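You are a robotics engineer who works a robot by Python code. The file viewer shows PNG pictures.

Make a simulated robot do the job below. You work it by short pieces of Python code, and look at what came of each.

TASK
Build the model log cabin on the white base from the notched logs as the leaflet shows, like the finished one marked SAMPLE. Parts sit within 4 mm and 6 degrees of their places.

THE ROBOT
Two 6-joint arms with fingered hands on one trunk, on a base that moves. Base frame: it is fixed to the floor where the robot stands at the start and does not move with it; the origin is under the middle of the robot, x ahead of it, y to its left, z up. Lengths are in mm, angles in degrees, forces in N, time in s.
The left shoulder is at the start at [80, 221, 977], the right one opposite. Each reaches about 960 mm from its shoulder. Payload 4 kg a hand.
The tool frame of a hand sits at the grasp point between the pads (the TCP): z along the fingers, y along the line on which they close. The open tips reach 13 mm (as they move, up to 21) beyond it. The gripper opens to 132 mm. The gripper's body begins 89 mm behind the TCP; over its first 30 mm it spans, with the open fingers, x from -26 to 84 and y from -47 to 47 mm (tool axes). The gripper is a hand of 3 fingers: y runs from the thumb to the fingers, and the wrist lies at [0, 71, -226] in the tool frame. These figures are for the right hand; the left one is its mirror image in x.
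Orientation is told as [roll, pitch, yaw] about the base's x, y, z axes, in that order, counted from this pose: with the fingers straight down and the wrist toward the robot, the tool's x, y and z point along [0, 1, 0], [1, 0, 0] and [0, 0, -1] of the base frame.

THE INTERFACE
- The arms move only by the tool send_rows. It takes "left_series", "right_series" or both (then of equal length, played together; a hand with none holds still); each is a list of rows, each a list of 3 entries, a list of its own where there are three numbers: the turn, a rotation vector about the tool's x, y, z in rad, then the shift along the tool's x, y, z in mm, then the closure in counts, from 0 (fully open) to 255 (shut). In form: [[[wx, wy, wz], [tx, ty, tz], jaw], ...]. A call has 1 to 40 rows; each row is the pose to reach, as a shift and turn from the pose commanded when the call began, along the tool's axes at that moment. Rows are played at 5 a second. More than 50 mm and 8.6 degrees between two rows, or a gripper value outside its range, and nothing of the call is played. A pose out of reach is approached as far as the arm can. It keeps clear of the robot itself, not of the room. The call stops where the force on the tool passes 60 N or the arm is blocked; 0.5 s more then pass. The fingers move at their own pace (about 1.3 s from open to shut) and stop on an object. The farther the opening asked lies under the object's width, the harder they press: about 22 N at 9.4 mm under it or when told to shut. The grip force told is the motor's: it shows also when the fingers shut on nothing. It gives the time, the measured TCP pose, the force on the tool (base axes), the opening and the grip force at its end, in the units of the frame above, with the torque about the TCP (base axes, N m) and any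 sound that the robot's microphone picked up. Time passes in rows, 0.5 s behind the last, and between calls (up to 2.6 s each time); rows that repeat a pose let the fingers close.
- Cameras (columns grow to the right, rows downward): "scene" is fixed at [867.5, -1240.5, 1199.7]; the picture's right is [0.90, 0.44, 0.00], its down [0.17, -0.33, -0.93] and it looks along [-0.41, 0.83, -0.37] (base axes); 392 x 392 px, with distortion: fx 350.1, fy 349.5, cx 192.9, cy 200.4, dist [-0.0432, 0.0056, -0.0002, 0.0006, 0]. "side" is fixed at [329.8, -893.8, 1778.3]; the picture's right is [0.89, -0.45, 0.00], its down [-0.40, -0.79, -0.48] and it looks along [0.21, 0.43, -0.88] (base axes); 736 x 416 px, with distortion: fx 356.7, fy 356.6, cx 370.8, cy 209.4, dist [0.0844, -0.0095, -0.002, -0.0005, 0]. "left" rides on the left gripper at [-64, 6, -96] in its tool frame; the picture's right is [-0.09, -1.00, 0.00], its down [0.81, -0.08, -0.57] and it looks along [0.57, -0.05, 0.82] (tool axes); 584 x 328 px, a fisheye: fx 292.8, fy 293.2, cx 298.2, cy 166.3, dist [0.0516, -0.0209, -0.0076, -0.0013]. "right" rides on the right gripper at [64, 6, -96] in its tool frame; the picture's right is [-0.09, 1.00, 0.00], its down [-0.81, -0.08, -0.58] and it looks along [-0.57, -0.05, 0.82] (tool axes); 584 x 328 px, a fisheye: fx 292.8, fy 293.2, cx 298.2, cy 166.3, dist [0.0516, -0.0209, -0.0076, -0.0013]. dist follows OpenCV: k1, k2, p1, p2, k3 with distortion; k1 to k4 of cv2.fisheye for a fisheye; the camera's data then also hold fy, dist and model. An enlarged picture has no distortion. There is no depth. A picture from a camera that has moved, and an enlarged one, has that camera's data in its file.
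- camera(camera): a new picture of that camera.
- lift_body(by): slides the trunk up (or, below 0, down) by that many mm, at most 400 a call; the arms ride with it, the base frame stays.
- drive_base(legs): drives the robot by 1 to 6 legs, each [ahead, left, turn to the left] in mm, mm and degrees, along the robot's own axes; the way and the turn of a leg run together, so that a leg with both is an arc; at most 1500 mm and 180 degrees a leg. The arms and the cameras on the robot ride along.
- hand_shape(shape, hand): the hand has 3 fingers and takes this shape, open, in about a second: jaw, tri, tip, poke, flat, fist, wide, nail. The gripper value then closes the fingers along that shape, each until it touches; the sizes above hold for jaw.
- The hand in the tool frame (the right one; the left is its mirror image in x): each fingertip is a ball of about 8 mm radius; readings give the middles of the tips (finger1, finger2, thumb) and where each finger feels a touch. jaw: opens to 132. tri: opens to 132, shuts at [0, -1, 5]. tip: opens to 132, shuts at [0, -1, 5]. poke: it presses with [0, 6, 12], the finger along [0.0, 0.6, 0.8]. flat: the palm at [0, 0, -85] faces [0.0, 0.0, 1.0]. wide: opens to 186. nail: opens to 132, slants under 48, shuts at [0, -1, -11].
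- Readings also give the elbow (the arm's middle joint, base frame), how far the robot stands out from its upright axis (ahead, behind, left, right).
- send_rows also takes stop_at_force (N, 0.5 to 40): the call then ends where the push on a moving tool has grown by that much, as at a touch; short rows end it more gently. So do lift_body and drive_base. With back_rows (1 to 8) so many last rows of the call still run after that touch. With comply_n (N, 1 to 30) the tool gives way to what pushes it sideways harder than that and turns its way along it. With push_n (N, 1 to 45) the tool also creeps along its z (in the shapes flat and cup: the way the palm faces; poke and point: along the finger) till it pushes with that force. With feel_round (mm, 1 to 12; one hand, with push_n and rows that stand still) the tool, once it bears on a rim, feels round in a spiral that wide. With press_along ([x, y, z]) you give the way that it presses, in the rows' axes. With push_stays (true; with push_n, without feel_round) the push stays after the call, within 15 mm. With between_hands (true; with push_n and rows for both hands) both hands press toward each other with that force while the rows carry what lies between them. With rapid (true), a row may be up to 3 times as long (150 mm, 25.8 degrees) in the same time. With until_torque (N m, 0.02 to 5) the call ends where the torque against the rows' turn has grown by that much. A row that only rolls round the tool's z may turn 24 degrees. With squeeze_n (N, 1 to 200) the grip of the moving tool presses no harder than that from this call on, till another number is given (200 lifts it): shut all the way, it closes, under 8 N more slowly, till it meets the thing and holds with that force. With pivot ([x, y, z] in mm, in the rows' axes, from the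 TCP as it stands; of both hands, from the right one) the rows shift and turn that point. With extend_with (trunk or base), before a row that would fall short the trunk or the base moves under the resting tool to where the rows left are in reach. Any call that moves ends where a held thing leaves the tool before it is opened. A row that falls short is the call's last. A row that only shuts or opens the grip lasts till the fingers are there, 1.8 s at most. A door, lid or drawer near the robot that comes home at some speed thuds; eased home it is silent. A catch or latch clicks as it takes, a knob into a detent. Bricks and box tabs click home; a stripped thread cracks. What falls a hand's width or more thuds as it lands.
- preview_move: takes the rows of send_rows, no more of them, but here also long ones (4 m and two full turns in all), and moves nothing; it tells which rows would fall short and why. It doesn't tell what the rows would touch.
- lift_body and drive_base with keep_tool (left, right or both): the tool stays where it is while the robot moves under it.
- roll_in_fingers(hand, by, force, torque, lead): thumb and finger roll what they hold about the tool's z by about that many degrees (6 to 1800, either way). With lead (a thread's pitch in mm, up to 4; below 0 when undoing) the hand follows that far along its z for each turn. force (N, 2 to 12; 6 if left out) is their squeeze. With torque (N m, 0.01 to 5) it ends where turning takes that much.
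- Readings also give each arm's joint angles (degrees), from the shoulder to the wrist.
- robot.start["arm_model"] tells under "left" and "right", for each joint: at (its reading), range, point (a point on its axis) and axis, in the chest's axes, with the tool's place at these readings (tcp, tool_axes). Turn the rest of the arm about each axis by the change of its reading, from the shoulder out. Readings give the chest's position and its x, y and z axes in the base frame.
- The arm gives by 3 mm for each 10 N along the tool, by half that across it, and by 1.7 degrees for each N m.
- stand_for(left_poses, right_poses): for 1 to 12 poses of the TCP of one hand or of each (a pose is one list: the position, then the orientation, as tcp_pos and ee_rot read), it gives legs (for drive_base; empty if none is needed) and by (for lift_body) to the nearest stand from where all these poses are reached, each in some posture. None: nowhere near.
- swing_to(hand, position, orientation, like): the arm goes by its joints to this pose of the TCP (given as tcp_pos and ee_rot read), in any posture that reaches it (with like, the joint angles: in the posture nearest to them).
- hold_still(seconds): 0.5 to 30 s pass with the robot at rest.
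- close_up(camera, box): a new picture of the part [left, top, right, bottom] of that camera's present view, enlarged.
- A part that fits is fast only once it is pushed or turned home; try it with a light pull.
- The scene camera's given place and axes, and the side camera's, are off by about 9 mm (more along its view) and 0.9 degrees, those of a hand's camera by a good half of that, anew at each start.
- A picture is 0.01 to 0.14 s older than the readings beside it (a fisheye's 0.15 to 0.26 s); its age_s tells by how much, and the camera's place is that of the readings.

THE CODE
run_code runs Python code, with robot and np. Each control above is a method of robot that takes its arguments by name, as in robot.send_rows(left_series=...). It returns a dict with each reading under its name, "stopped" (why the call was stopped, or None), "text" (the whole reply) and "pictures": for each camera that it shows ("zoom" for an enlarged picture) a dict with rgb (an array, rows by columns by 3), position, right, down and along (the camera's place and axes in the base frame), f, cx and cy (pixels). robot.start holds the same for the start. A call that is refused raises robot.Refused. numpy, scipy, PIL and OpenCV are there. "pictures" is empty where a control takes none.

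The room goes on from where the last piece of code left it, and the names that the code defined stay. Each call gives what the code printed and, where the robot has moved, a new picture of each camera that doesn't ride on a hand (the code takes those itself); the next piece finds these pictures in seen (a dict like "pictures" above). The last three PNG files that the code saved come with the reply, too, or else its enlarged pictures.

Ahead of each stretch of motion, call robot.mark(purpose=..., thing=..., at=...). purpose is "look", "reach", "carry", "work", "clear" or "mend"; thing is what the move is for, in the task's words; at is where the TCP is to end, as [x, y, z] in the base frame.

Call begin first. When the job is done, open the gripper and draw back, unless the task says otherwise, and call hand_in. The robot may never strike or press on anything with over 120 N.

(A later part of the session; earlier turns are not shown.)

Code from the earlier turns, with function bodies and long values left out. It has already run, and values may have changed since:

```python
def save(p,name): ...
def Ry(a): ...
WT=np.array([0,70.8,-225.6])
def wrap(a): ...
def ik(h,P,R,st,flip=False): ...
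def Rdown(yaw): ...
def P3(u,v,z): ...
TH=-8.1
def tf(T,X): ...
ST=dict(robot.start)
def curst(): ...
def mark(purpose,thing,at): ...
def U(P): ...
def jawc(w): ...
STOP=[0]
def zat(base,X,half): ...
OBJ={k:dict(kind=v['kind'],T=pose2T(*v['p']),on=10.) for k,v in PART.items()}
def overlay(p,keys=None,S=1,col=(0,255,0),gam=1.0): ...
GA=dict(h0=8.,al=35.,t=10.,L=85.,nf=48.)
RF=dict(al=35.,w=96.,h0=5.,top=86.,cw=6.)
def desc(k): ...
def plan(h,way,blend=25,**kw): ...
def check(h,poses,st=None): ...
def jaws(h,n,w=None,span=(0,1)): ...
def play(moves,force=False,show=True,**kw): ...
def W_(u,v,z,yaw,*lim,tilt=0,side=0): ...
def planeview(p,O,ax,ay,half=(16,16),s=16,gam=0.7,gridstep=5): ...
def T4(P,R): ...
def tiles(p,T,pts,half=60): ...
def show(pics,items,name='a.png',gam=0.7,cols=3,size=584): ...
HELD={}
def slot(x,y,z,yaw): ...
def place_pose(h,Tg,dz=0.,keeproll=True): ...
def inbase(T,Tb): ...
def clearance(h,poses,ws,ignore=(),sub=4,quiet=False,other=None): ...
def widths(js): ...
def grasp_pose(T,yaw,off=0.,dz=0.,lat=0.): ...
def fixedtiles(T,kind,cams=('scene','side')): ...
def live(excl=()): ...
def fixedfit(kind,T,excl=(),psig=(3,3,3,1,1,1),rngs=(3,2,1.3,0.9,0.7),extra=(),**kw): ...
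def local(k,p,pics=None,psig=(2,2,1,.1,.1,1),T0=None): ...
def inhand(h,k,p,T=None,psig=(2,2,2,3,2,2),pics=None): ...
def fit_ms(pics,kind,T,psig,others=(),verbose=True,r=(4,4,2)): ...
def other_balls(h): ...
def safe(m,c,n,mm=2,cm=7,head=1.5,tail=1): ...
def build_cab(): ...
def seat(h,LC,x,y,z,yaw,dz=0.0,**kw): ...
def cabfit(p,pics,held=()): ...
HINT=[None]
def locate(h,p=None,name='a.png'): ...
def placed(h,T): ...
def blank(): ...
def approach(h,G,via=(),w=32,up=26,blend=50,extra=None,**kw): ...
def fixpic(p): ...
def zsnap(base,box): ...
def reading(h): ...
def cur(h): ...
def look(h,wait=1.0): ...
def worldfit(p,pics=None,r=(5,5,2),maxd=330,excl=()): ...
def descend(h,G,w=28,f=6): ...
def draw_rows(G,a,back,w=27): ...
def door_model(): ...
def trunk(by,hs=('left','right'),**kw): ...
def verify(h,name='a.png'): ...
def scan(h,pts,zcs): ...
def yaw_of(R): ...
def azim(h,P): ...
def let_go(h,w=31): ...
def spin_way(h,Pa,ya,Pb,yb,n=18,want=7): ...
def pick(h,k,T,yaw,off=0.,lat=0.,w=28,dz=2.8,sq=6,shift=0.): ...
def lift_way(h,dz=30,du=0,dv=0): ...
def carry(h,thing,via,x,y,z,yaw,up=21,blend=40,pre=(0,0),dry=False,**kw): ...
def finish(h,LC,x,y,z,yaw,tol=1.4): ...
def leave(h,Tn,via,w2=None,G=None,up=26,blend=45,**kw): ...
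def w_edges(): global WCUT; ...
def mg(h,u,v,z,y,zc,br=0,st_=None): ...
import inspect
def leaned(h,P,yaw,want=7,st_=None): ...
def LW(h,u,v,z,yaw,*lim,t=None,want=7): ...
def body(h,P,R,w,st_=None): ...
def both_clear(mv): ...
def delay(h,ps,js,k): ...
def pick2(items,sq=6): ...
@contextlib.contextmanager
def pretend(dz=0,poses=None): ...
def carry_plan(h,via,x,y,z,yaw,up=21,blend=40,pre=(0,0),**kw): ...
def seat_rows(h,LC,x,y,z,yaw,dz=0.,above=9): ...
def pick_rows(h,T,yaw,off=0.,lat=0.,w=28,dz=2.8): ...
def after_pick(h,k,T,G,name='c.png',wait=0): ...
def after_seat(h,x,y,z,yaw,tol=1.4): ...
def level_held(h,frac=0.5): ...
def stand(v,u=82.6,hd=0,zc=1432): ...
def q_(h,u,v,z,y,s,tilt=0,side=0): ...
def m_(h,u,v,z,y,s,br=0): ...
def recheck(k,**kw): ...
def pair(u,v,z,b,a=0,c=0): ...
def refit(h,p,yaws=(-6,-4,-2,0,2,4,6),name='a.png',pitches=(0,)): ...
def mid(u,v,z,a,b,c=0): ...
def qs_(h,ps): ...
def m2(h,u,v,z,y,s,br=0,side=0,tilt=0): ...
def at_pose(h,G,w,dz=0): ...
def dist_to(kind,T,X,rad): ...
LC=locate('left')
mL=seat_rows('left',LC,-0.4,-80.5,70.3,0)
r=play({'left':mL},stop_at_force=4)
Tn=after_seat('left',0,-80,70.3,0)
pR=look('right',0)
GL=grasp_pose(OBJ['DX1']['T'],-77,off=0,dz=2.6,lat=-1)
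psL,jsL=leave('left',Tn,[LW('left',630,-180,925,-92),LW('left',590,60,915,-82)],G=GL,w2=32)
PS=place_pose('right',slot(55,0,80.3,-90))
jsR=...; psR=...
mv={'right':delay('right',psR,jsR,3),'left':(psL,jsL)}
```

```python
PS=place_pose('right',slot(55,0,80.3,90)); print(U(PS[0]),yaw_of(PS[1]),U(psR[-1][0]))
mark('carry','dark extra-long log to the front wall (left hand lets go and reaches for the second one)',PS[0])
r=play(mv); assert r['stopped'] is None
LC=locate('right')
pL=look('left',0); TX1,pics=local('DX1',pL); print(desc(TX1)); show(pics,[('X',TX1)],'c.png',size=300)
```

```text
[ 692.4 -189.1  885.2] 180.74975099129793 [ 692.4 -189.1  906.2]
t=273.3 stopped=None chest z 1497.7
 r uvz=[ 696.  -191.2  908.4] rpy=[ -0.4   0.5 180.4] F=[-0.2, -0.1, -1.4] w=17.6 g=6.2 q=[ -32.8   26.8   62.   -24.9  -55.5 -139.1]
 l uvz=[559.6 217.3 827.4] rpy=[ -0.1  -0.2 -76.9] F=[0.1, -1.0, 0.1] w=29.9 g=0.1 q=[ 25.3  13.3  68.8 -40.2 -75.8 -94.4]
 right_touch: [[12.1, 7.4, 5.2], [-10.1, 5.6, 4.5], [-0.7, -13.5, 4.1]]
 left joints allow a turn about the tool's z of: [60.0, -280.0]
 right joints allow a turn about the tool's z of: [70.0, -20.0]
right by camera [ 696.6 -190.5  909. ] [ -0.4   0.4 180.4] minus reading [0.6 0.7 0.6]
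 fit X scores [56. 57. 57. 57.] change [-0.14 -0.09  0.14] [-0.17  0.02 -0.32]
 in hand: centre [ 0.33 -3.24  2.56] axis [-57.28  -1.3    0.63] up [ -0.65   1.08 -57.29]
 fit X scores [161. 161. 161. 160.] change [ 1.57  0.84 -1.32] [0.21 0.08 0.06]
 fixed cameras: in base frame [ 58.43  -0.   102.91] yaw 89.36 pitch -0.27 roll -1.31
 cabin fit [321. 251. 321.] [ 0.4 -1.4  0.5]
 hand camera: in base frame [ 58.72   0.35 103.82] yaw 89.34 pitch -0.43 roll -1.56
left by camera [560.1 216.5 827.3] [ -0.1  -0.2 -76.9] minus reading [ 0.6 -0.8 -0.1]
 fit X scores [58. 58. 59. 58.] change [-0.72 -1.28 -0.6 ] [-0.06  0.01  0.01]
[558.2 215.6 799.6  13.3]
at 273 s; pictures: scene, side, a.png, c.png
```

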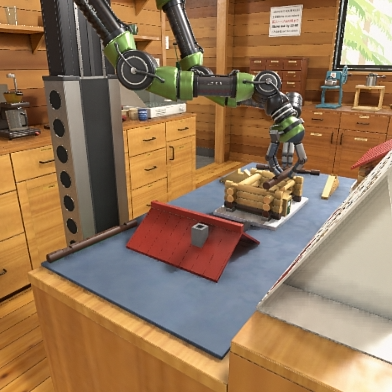

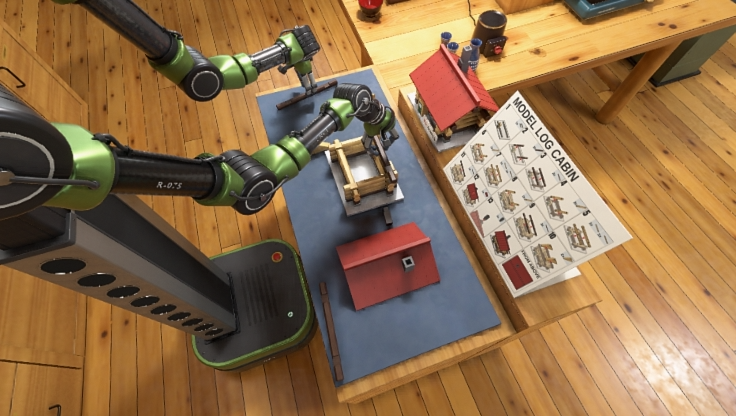

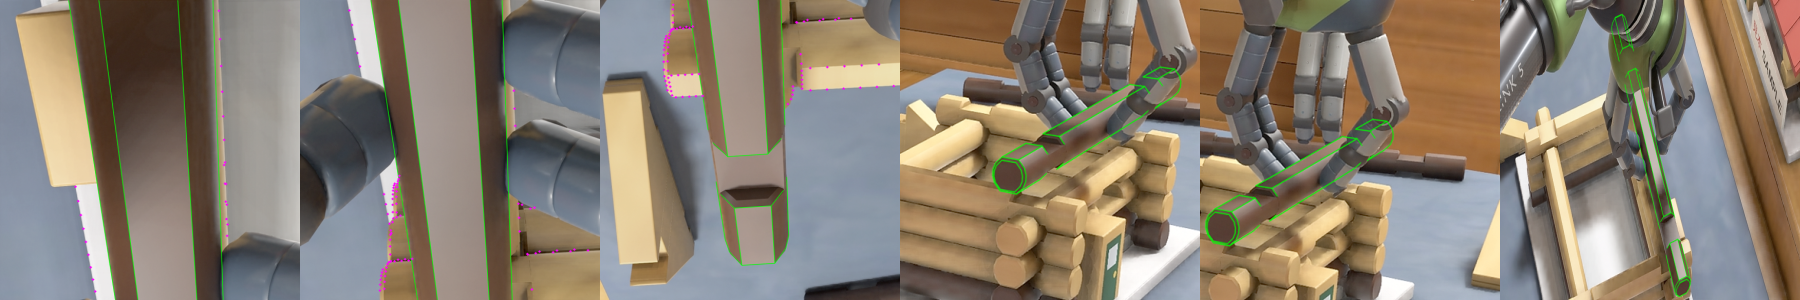

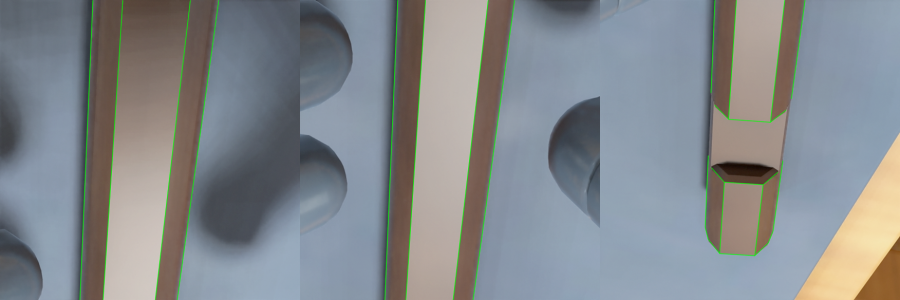

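```python
mR=seat_rows('right',LC,55.6,0,80.3,90); mL,GX=pick_rows('left',TX1,-77,off=0,dz=3.1)
mark('carry','dark extra-long log into the front wall (left hand grips the second one)',PS[0])
r=play({'left':mL,'right':mR},squeeze_n=6,stop_at_force=6)
if r['stopped'] is None: after_pick('left','DX1',TX1,GX,wait=1.0)
Tn=after_seat('right',55,0,80.3,90)
```

```text
right: 8 rows, min margin 33.0 at row 0, last 34.4, min elbow 56, max joint step 1
goal [ 693.6 -190.7  886.2]
left: 8 rows, min margin 39.9 at row 0, last 43.1, min elbow 61, max joint step 1
t=276.5 stopped=None chest z 1497.7
 l uvz=[556.5 218.3 803.2] rpy=[ -0.1  -0.2 -76.9] F=[-0.4, 0.2, 0.2] w=14.0 g=6.7 q=[ 25.3  14.2  63.2 -41.  -72.3 -91.3]
 r uvz=[ 692.9 -189.6  883.2] rpy=[ -1.1   0.5 181. ] F=[0.0, -1.2, 0.8] w=17.7 g=6.1 q=[ -32.7   26.9   57.9  -25.4  -51.3 -137.4]
 left_touch: [[-12.3, 10.2, 6.1], [11.7, 11.1, 4.7], [-0.7, -9.6, 4.9]]
 right_touch: [[11.6, 6.9, 5.1], [-10.4, 6.6, 4.3], [-0.5, -13.6, 3.6]]
 left joints allow a turn about the tool's z of: [60.0, -280.0]
 right joints allow a turn about the tool's z of: [60.0, -20.0]
left by camera [558.4 216.5 803.2] [ -0.   -0.2 -77. ] minus reading [ 1.9 -1.8  0. ]
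 fit X scores [56. 56. 56. 56.] change [ 0.15  0.25 -0.08] [ 0.89 -0.06  0.26]
 in hand: centre [ 0.15 -0.25  3.18] axis [57.3  -0.26 -0.06] up [ -0.05   0.83 -57.29]
right by camera [ 692.8 -189.1  884.9] [ -1.    0.5 180.9] minus reading [-0.1  0.4  1.7]
 fit X scores [169. 169. 168. 166.] change [ 1.13 -0.27 -0.28] [0.5  0.36 0.21]
 in base frame [55.74  1.01 79.92] yaw 90.0 pitch -0.0 roll -1.07
at 277 s; pictures: scene, side, c.png, a.png
```

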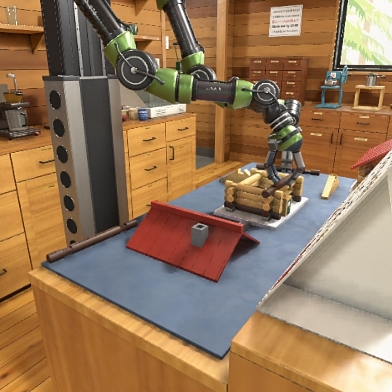

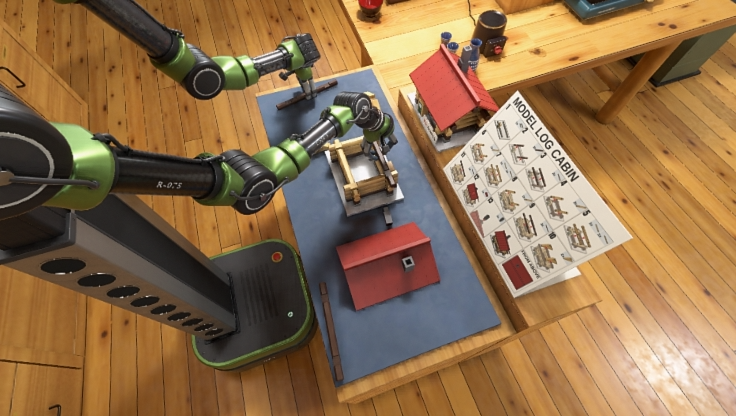

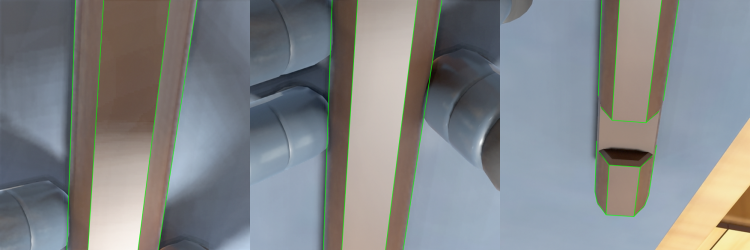

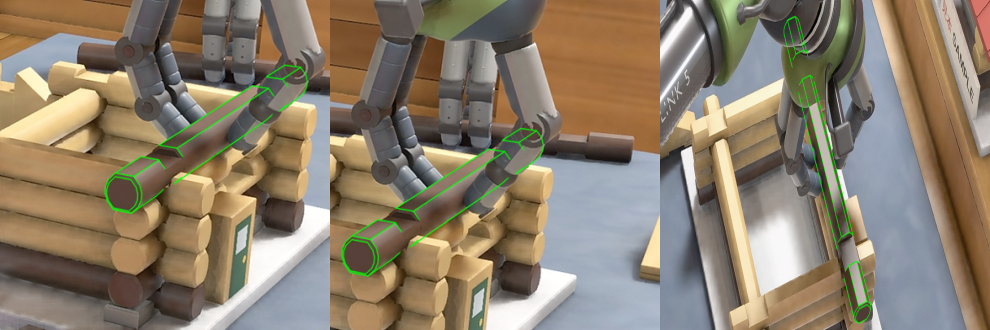

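```python
st=curst(); print(st,ST['stands out'])
zcs=(1220,1260,1300,1340,1380,1420,1460,1500)
def row(n,h,u,v,z,y,br,sd,tl=0): print(f'  {n:18s}',*[m2(h,u,v,z,y,st[:3]+(zc,),br,side=sd,tilt=tl) for zc in zcs])
print(' '*22,zcs)
for sd in(30,40,50): row(f'G1 R {sd}','right',769,72,820,182,-1,sd); row(f'G1 rwall R {sd}','right',640,-269,935,90,-1,sd)
for sd in(0,15,25,35): row(f'G2 L {sd}','left',488,-39,820,-90,-1,sd); row(f'G2 lwall L {sd}','left',640,-109,935,-90,-1,sd)
row('DX1 wait','left',559,217,835,-77,-1,0); row('back L','left',586,-189,905,-180,-1,0)
row('DX3 L','left',405,-625,803,-185,-1,0); row('ridge L','left',640,-189,965,-180,-1,0)
for sd in(0,8,14,20): row(f'roof {sd}','left',609,-504,868,-90,-1,sd); row(f'roof up {sd}','left',609,-504,920,-95,-1,sd)
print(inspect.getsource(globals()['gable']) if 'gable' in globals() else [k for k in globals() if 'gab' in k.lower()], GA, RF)
print(desc('G1'),desc('G2'))
```

```text
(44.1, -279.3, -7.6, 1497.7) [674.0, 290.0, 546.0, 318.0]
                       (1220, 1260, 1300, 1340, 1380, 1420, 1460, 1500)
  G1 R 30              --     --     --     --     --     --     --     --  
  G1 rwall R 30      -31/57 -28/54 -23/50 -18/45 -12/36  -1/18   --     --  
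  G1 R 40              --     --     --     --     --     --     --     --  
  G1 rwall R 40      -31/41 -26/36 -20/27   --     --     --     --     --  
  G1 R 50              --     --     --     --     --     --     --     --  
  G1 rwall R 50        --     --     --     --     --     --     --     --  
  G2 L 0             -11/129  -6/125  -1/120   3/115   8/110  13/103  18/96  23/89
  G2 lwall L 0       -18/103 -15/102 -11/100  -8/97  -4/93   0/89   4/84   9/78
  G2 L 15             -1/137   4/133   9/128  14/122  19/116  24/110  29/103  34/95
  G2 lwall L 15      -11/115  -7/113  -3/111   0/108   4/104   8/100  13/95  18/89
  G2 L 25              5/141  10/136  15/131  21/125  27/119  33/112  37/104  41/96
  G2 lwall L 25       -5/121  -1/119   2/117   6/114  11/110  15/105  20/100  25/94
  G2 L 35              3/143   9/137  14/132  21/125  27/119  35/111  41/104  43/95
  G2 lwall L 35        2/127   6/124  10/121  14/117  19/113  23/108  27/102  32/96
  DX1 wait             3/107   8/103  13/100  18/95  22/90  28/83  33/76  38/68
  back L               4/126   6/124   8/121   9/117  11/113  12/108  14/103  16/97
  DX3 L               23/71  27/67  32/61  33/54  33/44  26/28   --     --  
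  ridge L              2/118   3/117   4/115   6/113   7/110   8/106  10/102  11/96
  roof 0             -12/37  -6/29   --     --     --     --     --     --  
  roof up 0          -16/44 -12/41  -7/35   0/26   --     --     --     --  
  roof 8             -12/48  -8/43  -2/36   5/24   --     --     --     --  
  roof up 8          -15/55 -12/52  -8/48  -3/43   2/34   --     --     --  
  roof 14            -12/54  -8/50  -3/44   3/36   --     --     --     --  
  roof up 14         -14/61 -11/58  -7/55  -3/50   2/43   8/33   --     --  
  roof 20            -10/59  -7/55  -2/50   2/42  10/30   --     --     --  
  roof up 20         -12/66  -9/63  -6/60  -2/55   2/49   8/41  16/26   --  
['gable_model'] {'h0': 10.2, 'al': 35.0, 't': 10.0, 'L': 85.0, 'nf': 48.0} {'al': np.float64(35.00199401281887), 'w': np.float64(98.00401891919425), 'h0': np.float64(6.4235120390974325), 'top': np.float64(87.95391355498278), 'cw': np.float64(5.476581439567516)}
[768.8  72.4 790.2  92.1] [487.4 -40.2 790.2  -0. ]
at 277 s; pictures: none, as the robot has not moved
```

```python
print(' '*22,zcs)
for sd in(-30,-40,-50): row(f'G1 R {sd}','right',769,72,820,182,-1,sd); row(f'G1 rwall R {sd}','right',640,-269,935,90,-1,sd)
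for h,k,y,sd in(('right','G1',182,-42),('left','G2',-90,25)):
    a=desc(k); G=W_(a[0],a[1],790.2+28,y,side=sd); print(h,U(G[0]+G[1]@WT))
    with pretend(1290-st[3],{h:G}): 
        sv=HELD.pop(h); clearance(h,[G],32); HELD[h]=sv
```

```text
(1220, 1260, 1300, 1340, 1380, 1420, 1460, 1500)
  G1 R -30             --     --     --     --     --     --     --     --  
  G1 rwall R -30      -8/109  -6/107  -3/105   0/101   4/97   7/92  12/87  16/80
  G1 R -40            19/21   --     --     --     --     --     --     --  
  G1 rwall R -40      -2/113   0/111   3/108   6/104   9/99  13/94  17/88  20/81
  G1 R -50            26/28   --     --     --     --     --     --     --  
  G1 rwall R -50       4/116   6/113   9/109  12/105  15/100  18/94  21/88  24/80
right [703.3 -81.  985.9]
 clear: hand-G1 5.7@0.0
left [ 392.  -111.  1022.7]
 clear: hand-G2 5.7@0.0
at 277 s; pictures: none, as the robot has not moved
```

```python
ims=[]
for k in('G1','G2'):
    Tf,ft=fixedfit('G',OBJ[k]['T'],excl=[k],psig=(3,3,.3,.1,.1,1)); print(k,desc(Tf)); ims.append((ft,Tf))
show(ims[0][0],[('G',ims[0][1])],'a.png',size=400); show(ims[1][0],[('G',ims[1][1])],'c.png',size=400)
def gable_grasp(T,yaw,side,hgt=28,off=0.):
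    a=desc(T)[3]+90; a+=180*round((yaw-a)/180); R=Rdown(a+TH)@Ry(side); return tf(T,[off,0,hgt])-R[:,2]*4.5+R[:,1]*0.3,R
GG=gable_grasp(OBJ['G1']['T'],182,-47,off=-3); print(U(GG[0]))
for zc in(1150,1170,1190,1210,1230): print(zc,ik('right',*GG,st[:3]+(zc,))[0].round(),ik('left',*W_(540,130,870,-120),st[:3]+(zc,))[0].round(),ik('right',*W_(750,-80,930,182,side=-30),st[:3]+(zc,))[0].round())
```

```text
fit G n 152 med 0.07 change [ 0.66  0.13  0.01  0.04 -0.01  0.04] sd [0.95 0.19 0.28 0.09 0.09 0.06]
G1 [768.7  73.  790.2  92.2]
 fit G n 53 med 0.12 change [ 0.77  0.3   0.01  0.    0.03 -0.1 ] sd [0.51 0.94 0.28 0.1  0.09 0.28]
G2 [488.2 -39.9 790.2  -0.1]
[768.8  66.1 821.3]
1150 [ -35.   53.   46.   10.  -42. -132.] [  18.   21.  131.  -28. -116. -159.] [ -29.   50.   80.    2.  -81. -141.]
1170 [ -35.   53.   43.   10.  -38. -133.] [  18.   18.  130.  -27. -113. -158.] [ -29.   48.   79.    2.  -79. -141.]
1190 [ -35.   53.   39.   11.  -35. -134.] [  18.   15.  129.  -27. -110. -156.] [ -29.   46.   79.    2.  -77. -141.]
1210 [ -35.   54.   35.   13.  -31. -136.] [  18.   13.  128.  -26. -107. -154.] [ -29.   45.   78.    3.  -75. -141.]
1230 [ -35.   56.   28.   15.  -26. -138.] [  18.   11.  127.  -26. -104. -153.] [ -29.   43.   77.    3.  -72. -141.]
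at 277 s; pictures: a.png, c.png
```

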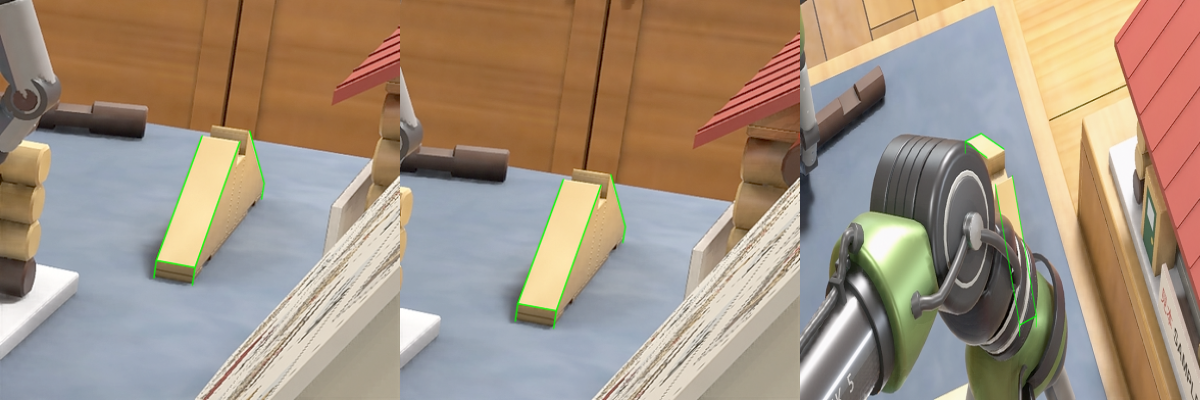

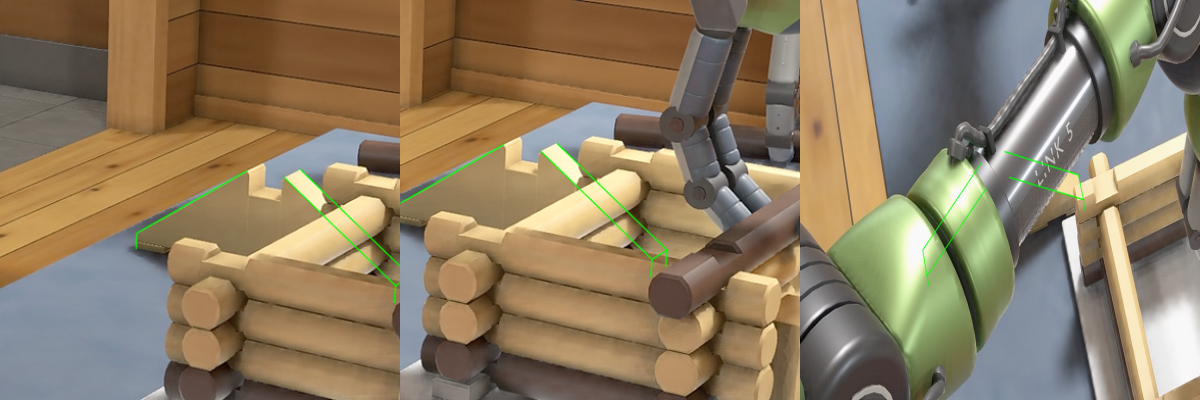

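```python
OBJ['G1']['T'],OBJ['G2']['T']=ims[0][1],ims[1][1]; GG=gable_grasp(OBJ['G1']['T'],182,-47,off=-3)
psR,jsR=leave('right',Tn,[W_(745,-90,935,182,side=-28)],w2=40)
psL=plan('left',[lift_way('left',30),W_(540,150,870,-118)],blend=40); m=check('left',psL); c=clearance('left',psL,17); safe(m,c,len(psL),head=2.5)
mv={'right':(psR,jsR),'left':(psL,jaws('left',len(psL)))}; assert both_clear(mv)>30
with pretend(1210-st[3],{'right':psR[-1],'left':psL[-1]}):
    print(U(ST['right_elbow']),U(ST['left_elbow']))
    ps2=plan('right',[(GG[0]-GG[1][:,2]*55,GG[1]),(GG[0]-GG[1][:,2]*20,GG[1],16.),(GG[0],GG[1],10.)],blend=30); check('right',ps2); clearance('right',ps2,40); clearance('left',[cur('left')],17)
    both_clear({'right':(ps2,[jawc(40)]*len(ps2)),'left':([cur('left')],[255.])})
```

```text
right: 12 rows, min margin 28.6 at row 11, last 28.6, min elbow 43, max joint step 6
 clear: hand-DX2_ 2.6@3.2, hand-W2_ 9.8@0.0, hand-W1_ 23.4@0.0, hand-door 24.1@0.0, hand-LS3_ 29.9@8.5
left: 12 rows, min margin 39.2 at row 11, last 39.2, min elbow 61, max joint step 7
 clear: 
 between the arms [205 204 204 201 198 203 205 206 208 196 187 184]
[ 414.9 -347.3  969.7] [277.3  -2.3 855.4]
right: 13 rows, min margin 30.7 at row 0, last 32.4, min elbow 34, max joint step 10
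 clear: hand-DX2_ 9.6@3.8, hand-G1 10.0@13.0, hand-LS3_ 20.0@4.0, hand-W2_ 23.7@3.5, hand-LS1_ 24.7@4.8
 clear: 
 between the arms [178 164 141 116  99  91  84  81  79  78  77  76  76]
at 277 s; pictures: none, as the robot has not moved
```

```python
mark('reach','far gable (left hand lifts the second dark log)',GG[0])
r=play(mv); assert r['stopped'] is None
r=trunk(1208-curst()[3],keep_tool='both')
```

```text
t=279.3 stopped=None chest z 1497.7
 r uvz=[745.  -90.1 934.9] rpy=[-28.2   0.  182.1] F=[0.5, 0.5, -0.3] w=39.9 g=0.1 q=[ -29.3   36.3   46.2    2.5  -34.9 -143.6]
 l uvz=[541.  150.7 869.9] rpy=[  -0.3    0.  -117.8] F=[0.4, -0.2, -0.1] w=13.9 g=6.4 q=[  21.2   -1.8   94.2  -28.2  -63.  -133. ]
 left_touch: [[-11.3, 9.9, 6.0], [12.1, 9.7, 4.7], [0.9, -9.6, 5.5]]
 left joints allow a turn about the tool's z of: [30.0, -90.0]
 right joints allow a turn about the tool's z of: [50.0, -10.0]
t=284.2 stopped=None chest z 1208.3
 l uvz=[540.5 148.4 870.5] rpy=[  -0.3    0.  -117.6] F=[0.8, -1.2, -0.4] w=13.4 g=6.0 q=[  21.2   13.9  127.9  -26.3 -107.4 -155. ]
 r uvz=[745.1 -91.1 935.4] rpy=[-28.2   0.  182.1] F=[0.1, 0.1, 0.3] w=39.9 g=0.1 q=[ -29.3   44.1   82.1    1.4  -78.4 -141.8]
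 left_touch: [[-11.2, 10.0, 6.2], [12.2, 10.4, 4.9], [0.4, -10.1, 5.3]]
at 284 s; pictures: scene, side
```

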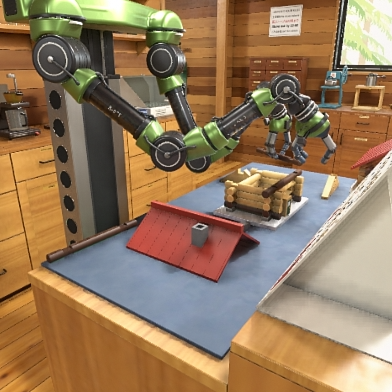

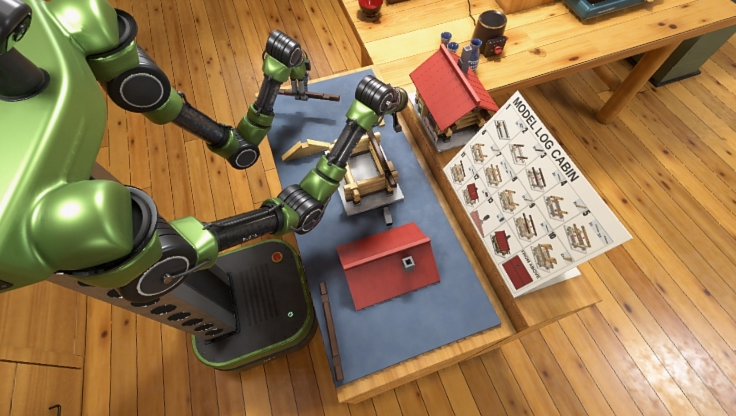

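```python
pL=look('left'); T,pics=inhand('left','DX1',pL); show(pics,[('X',T)],'a.png',size=300); print(ST['left_fingertips'])
pR=look('right',0)
z=GG[1][:,2]
ps2=plan('right',[(GG[0]-z*55+P3(0,0,22),GG[1]),(GG[0]-z*20+P3(0,0,5),GG[1],16.),(GG[0],GG[1],10.)],blend=30); check('right',ps2); clearance('right',ps2,40)
im=overlay(pR,['G1'],S=2,gam=0.8); save(im,'c.png')
```

```text
left by camera [539.8 150.2 869.3] [  -0.3    0.  -117.8] minus reading [-0.7  1.7 -1.2]
 fit X scores [54. 54. 54. 55.] change [ 0.35 -0.17 -0.31] [ 0.   -0.38 -0.59]
 in hand: centre [ 0.5  -0.08  3.49] axis [57.3   0.33 -0.43] up [ -0.43   0.83 -57.29]
[[-11.8, 15.4, 6.1], [12.4, 15.3, 4.5], [-0.2, -16.6, 6.0]]
right by camera [744.1 -90.6 936.6] [-28.1   0.1 182.2] minus reading [-1.   0.6  1.2]
right: 14 rows, min margin 30.6 at row 0, last 32.8, min elbow 35, max joint step 10
 clear: hand-G1 10.0@14.0, hand-DX2_ 14.6@14.0, hand-LS3_ 22.4@14.0, hand-LS2_ 25.7@9.2, hand-LS1_ 26.4@11.0
at 284 s; pictures: a.png, c.png
```

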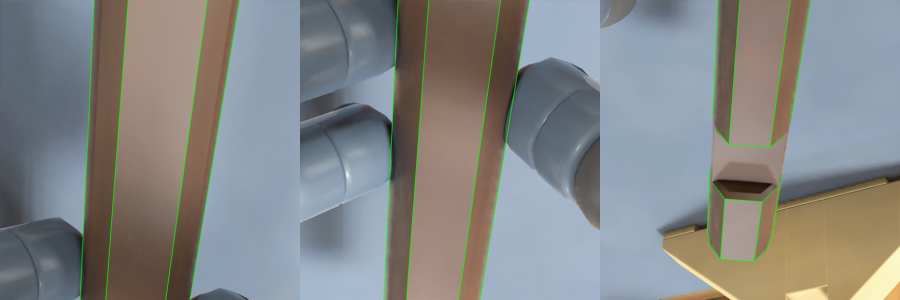

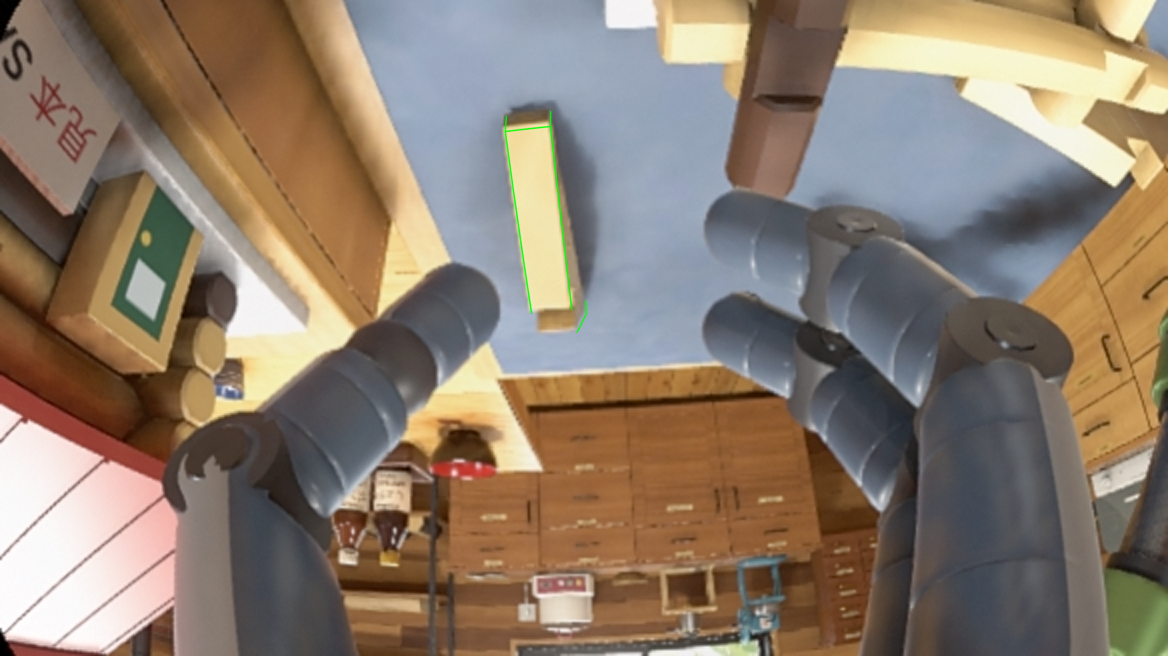

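```python
def gtiles(p,T): return tiles(p,T,[(-70,0,15),(-35,0,42),(0,0,55),(35,0,42),(70,0,15)],55)
TG,pics=local('G1',pR,pics=gtiles(pR,OBJ['G1']['T']),psig=(2,2,1,.1,.1,.3)); print(desc(TG))
GG=gable_grasp(TG,182,-47,off=-3); z=GG[1][:,2]
ps2=plan('right',[(GG[0]-z*55+P3(0,0,22),GG[1]),(GG[0]-z*20+P3(0,0,5),GG[1],16.),(GG[0],GG[1],10.)],blend=30); m=check('right',ps2); c=clearance('right',ps2,40); safe(m,c,len(ps2))
mark('reach','far gable',GG[0])
js=jaws('right',len(ps2),33,(0.75,1.0))
r=play({'right':(ps2+[GG,GG],js+[js[-1],255.])},squeeze_n=10)
pR=look('right'); im=overlay(pR,['G1'],S=2,gam=0.8); save(im,'c.png'); print(ST['right_fingertips'])
```

```text
fit G scores [101. 101. 101.  91.] change [-1.84 -0.11 -0.58] [0.04 0.08 0.01]
[768.9  71.2 789.7  92.2]
right: 14 rows, min margin 30.6 at row 0, last 33.3, min elbow 35, max joint step 10
 clear: hand-G1 9.9@14.0, hand-DX2_ 14.0@14.0, hand-LS3_ 20.7@14.0, hand-LS2_ 25.8@10.2, hand-LS1_ 26.6@12.0
t=288.9 stopped=None chest z 1208.3
 r uvz=[768.9  63.9 818.3] rpy=[-46.7   0.  182.3] F=[-0.4, 0.2, -0.1] w=17.1 g=10.0 q=[ -35.5   52.3   38.5   11.6  -33.1 -135. ]
 left_mean force: [-0.09, 0.13, -0.21]
 left_touch: [[-11.3, 10.6, 6.6], [11.5, 9.7, 5.0], [-0.1, -9.7, 5.8]]
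 right_mean force: [0.26, -0.01, 0.14]
 right_touch: [[10.4, 11.0, 5.4], [-11.9, 12.2, 4.3], [0.0, -9.1, 4.0]]
 right joints allow a turn about the tool's z of: [30.0, -10.0]
right by camera [768.2  64.  818.7] [-46.6  -0.1 182.3] minus reading [-0.7  0.1  0.4]
[[12.3, 17.3, 5.4], [-12.2, 17.8, 4.8], [0.7, -15.0, 3.4]]
at 289 s; pictures: scene, side, c.png
```

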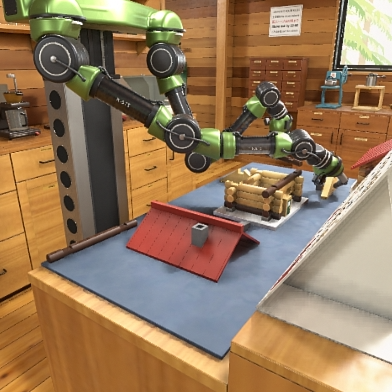

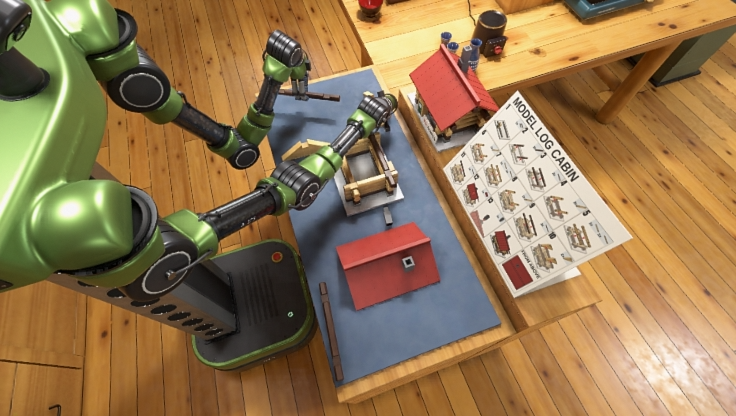

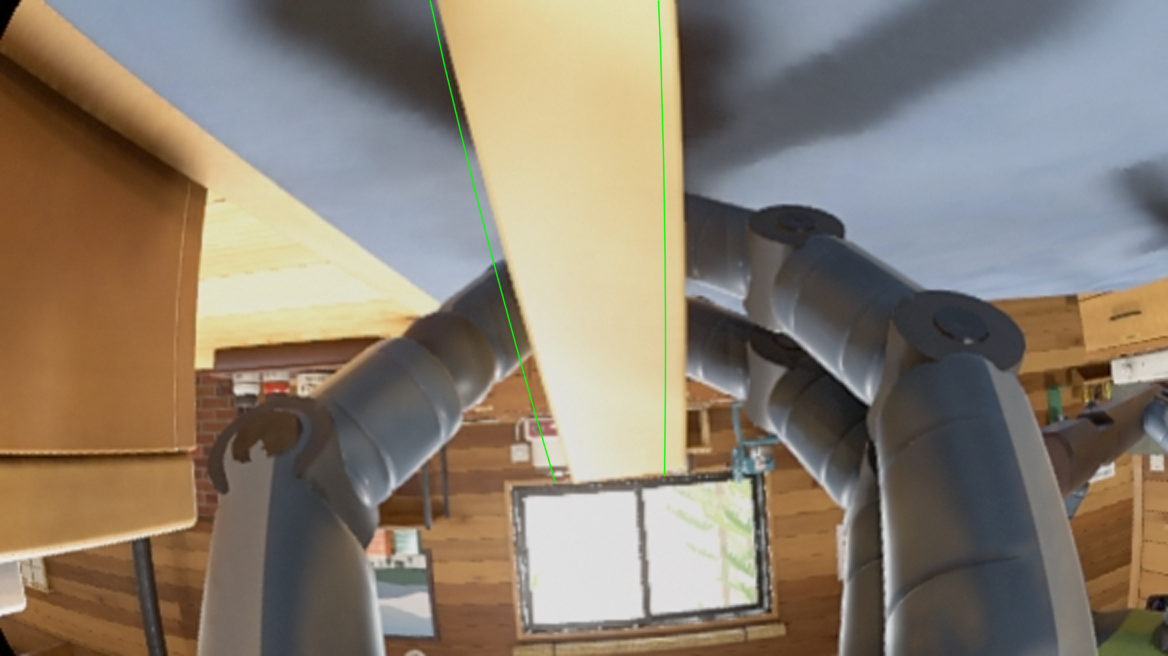

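```python
OBJ['G1']['live']=False
def gpics(p): return [zsnap(p,b) for b in([200,0,364,164],[210,120,374,284])]
T0=T4(*pR['tcp'])@np.linalg.inv(T4(*GG))@TG; pics=gpics(pR)
T,pics=inhand('right','G1',pR,T0,psig=(1.5,3,1,3,.3,2),pics=pics); print(desc(T)); show(pics,[('G',T)],'a.png',size=300)
def RW(u,v,z,yaw,*lim,side=-47): return W_(u,v,z,yaw,*lim,side=side)
DZ=132
def plans():
    psR=plan('right',[RW(765,-150,950,172),RW(730,-340,948,140),RW(680,-430,945,108)],blend=60); m=check('right',psR); c=clearance('right',psR,17); safe(m,c,len(psR))
    psL,jsL=carry_plan('left',[W_(570,-40,965,-160),W_(584,-170,935,-178)],-55,0,80.3,-90)
    mv={'right':(psR,jaws('right',len(psR))),'left':delay('left',psL,jsL,7)}; assert both_clear(mv)>30; return mv
with pretend(DZ): plans()
```

```text
fit G scores [14. 14. 14. 14.] change [-2.19  2.02  1.12] [-1.36 -0.16  1.16]
 in hand: centre [19.13  1.76 23.4 ] axis [-39.12   1.16  41.85] up [-41.83   1.27 -39.14]
[766.3  67.8 788.7  93.5]
right: 18 rows, min margin 26.6 at row 17, last 26.6, min elbow 39, max joint step 10
 clear: held-DX2_ 24.8@10.5
left: 15 rows, min margin 8.1 at row 7, last 9.6, min elbow 118, max joint step 6
 clear: held-LS3_ 10.5@15.0, held-LS4_ 10.5@15.0, held-LL1_ 20.5@15.0, hand-LL1_ 21.9@15.0
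 between the arms [ 84  95 114 130 152 182 217 249 271 283 282 272 245 215 180 145 115 101  99 101 103 102]
at 289 s; pictures: a.png
```

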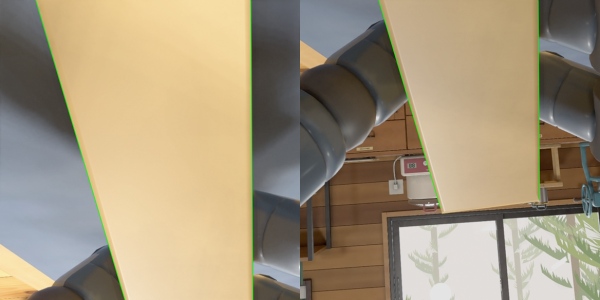

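```python
PS=place_pose('left',slot(-55,0,80.3,-90)); print(U(PS[0]),yaw_of(PS[1]))
mark('carry','second dark extra-long log to the back wall (right hand brings the gable round)',PS[0])
r=trunk(DZ); assert r['stopped'] is None and ST['right_gripper_force']>6
mv=plans(); r=play(mv); assert r['stopped'] is None
LC=locate('left')
```

```text
[ 585.5 -188.3  886. ] 180.10683981333173
t=291.2 stopped=None chest z 1337.6
 l uvz=[ 540.9  150.2 1001.6] rpy=[  -0.4   -0.1 -117.6] F=[1.0, 0.6, 0.0] w=13.4 g=5.8 q=[  21.1   14.   127.9  -26.3 -107.6 -155.1]
 r uvz=[769.2  64.8 949.2] rpy=[-46.7   0.1 182.3] F=[0.1, 0.2, -0.5] w=17.1 g=9.8 q=[ -35.5   52.3   38.7   11.5  -33.3 -134.8]
 left_touch: [[-11.0, 10.3, 6.1], [12.0, 10.5, 4.6], [0.2, -10.2, 4.4]]
 right_touch: [[11.1, 11.2, 3.8], [-12.0, 12.0, 4.1], [-0.6, -8.6, 4.0]]
right: 18 rows, min margin 26.3 at row 17, last 26.3, min elbow 38, max joint step 10
 clear: held-DX2_ 24.8@10.5
left: 15 rows, min margin 7.9 at row 0, last 9.5, min elbow 118, max joint step 6
 clear: held-LS3_ 10.5@15.0, held-LS4_ 10.5@15.0, held-LL1_ 20.5@15.0, hand-LL1_ 21.9@15.0
 between the arms [ 85  95 115 130 152 182 217 249 271 283 282 272 245 215 180 145 115 101  99 101 103 102]
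t=296.7 stopped=None chest z 1337.5
 r uvz=[ 678.2 -431.2  943.2] rpy=[-46.9  -0.3 107.9] F=[-0.3, -0.8, -0.6] w=17.6 g=9.4 q=[-12.7  -1.6 121.5 -37.8 -74.4 -82.2]
 l uvz=[ 585.7 -188.6  906.1] rpy=[ -0.3   0.3 179.9] F=[0.2, 0.1, -0.2] w=13.3 g=6.1 q=[ -22.2    5.7  119.2  -14.2  -86.7 -162.4]
 left_touch: [[-10.7, 9.9, 5.3], [11.1, 10.0, 4.2], [-0.1, -9.5, 5.3]]
 right_touch: [[11.4, 9.5, 4.4], [-11.5, 11.3, 3.7], [0.2, -10.3, 3.2]]
 left joints allow a turn about the tool's z of: [10.0, -60.0]
 right joints allow a turn about the tool's z of: [70.0, -60.0]
left by camera [ 587.2 -187.3  906.6] [ -0.3   0.3 180.1] minus reading [1.5 1.3 0.5]
 fit X scores [53. 53. 53. 53.] change [-0.11  0.07  0.08] [-0.03 -0.05 -0.09]
 in hand: centre [ 0.39 -0.15  3.42] axis [57.3   0.43 -0.48] up [ -0.49   0.8  -57.29]
 fit X scores [47. 47. 45. 46.] change [ 0.91 -1.4   0.18] [ 0.11  0.24 -0.11]
 fixed cameras: in base frame [-54.66   0.26 101.11] yaw -90.25 pitch -0.09 roll 1.26
 cabin fit [371. 437. 425.] [ 1.3  1.2 -1.1]
 hand camera: in base frame [-54.84   0.44 101.84] yaw -90.34 pitch 0.34 roll 1.33
at 297 s; pictures: scene, side, a.png
```

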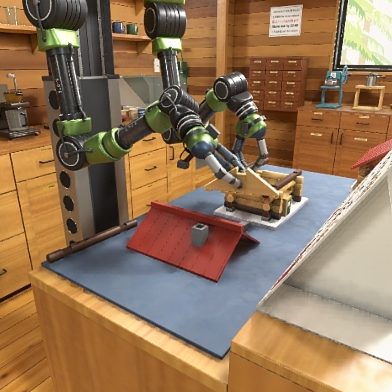

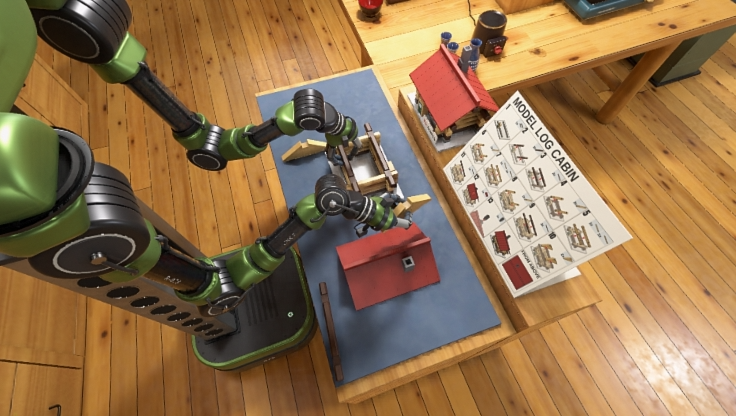

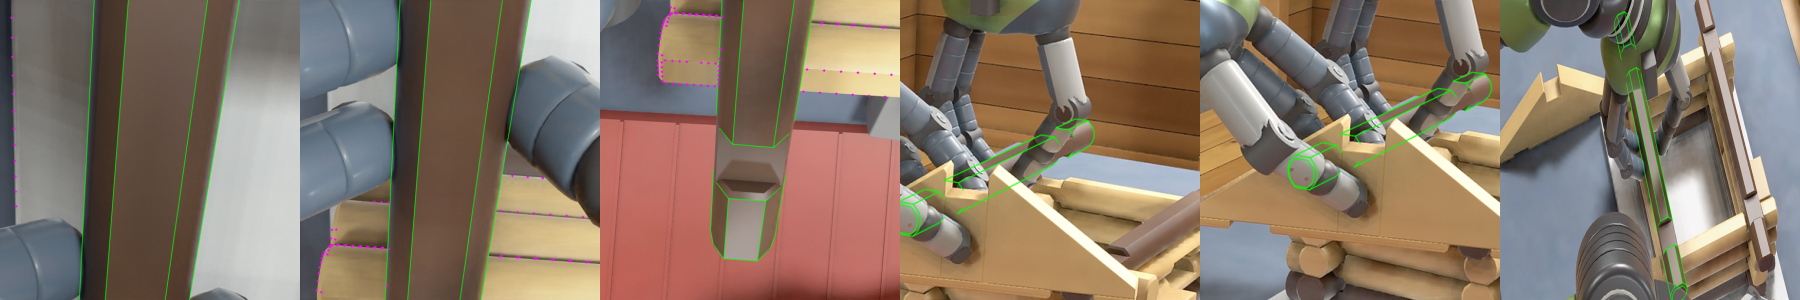

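```python
mL=seat_rows('left',LC,-54.9,0.3,80.3,-90)
mark('carry','second dark extra-long log into the back wall',PS[0])
r=play({'left':mL},stop_at_force=4)
pL=look('left'); T,pics=inhand('left','DX1',pL); HINT[0]=OBJ['base']['T']; Tc,allp=cabfit(pL,pics,[('X',T)]); D1=inbase(T,Tc)
pR=look('right',0); Tg=T4(*pR['tcp'])@HELD['right'][1]
ft=fixedtiles(T,'X'); Tf=fit_ms(ft,'X',T,(3,3,3,.5,.6,.4),live()+[('G',Tg)],r=(3,3,2)); D2=inbase(Tf,OBJ['base']['T'])
fg=fixedtiles(Tg,'G'); Tgf=fit_ms(fg,'G',Tg,(3,3,3,1,2,1),live(),r=(4,4,4)); show(fg,[('G',Tgf)],'a.png',size=500)
sc=dict(robot.start['pictures']['scene']); sc['cam']='scene'; sc['stop']=STOP[0]; pz=zat(sc,tf(Tgf,[0,0,25]),46)
save(planeview(pz,tf(Tgf,[0,0,25])-np.sign(U(Tgf[:3,1])[1])*Tgf[:3,1]*10,Tgf[:3,0]*np.sign(U(Tgf[:3,0])[0]),Tgf[:3,2],half=(95,45),s=8,gridstep=5),'c.png')
```

```text
left: 7 rows, min margin 9.5 at row 0, last 10.5, min elbow 116, max joint step 1
goal [ 587.  -187.3  885.6]
t=298.7 stopped=None chest z 1337.5
 l uvz=[ 584.6 -186.7  885.8] rpy=[ -0.7   0.  180.5] F=[-1.0, -0.7, 0.0] w=13.3 g=5.8 q=[ -22.3    4.4  117.   -14.9  -83.9 -161.3]
 left_touch: [[-11.1, 9.7, 6.2], [12.0, 10.0, 5.3], [0.2, -9.7, 5.3]]
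 right_touch: [[12.4, 10.1, 4.0], [-11.7, 10.4, 4.6], [-0.4, -9.7, 3.8]]
 left joints allow a turn about the tool's z of: [10.0, -60.0]
left by camera [ 585.2 -186.7  886.2] [ -0.9   0.1 180.4] minus reading [ 0.6 -0.1  0.4]
 fit X scores [49. 48. 50. 49.] change [-0.04  0.11  0.1 ] [-0.25  0.15 -0.13]
 in hand: centre [ 0.36 -0.26  3.32] axis [57.3   0.56 -0.33] up [ -0.33   0.55 -57.3 ]
 cabin fit [407. 440. 358.] [ 0.7  0.8 -1.3]
 in base frame [-55.64   1.61  82.  ] yaw -90.07 pitch -0.17 roll 0.53
right by camera [ 678.7 -430.8  945. ] [-46.8  -0.2 107.9] minus reading [0.6 0.6 1.9]
 fit X scores [27. 27. 27. 27.] change [ 0.55 -0.56 -0.22] [ 0.21 -0.12 -0.06]
 in base frame [-55.65   1.19  80.38] yaw -89.99 pitch -0.44 roll 0.83
 fit G scores [129. 130. 123. 126.] change [ 2.18 -1.48  1.49] [-1.11  0.85 -0.88]
at 299 s; pictures: scene, side, a.png, c.png
```

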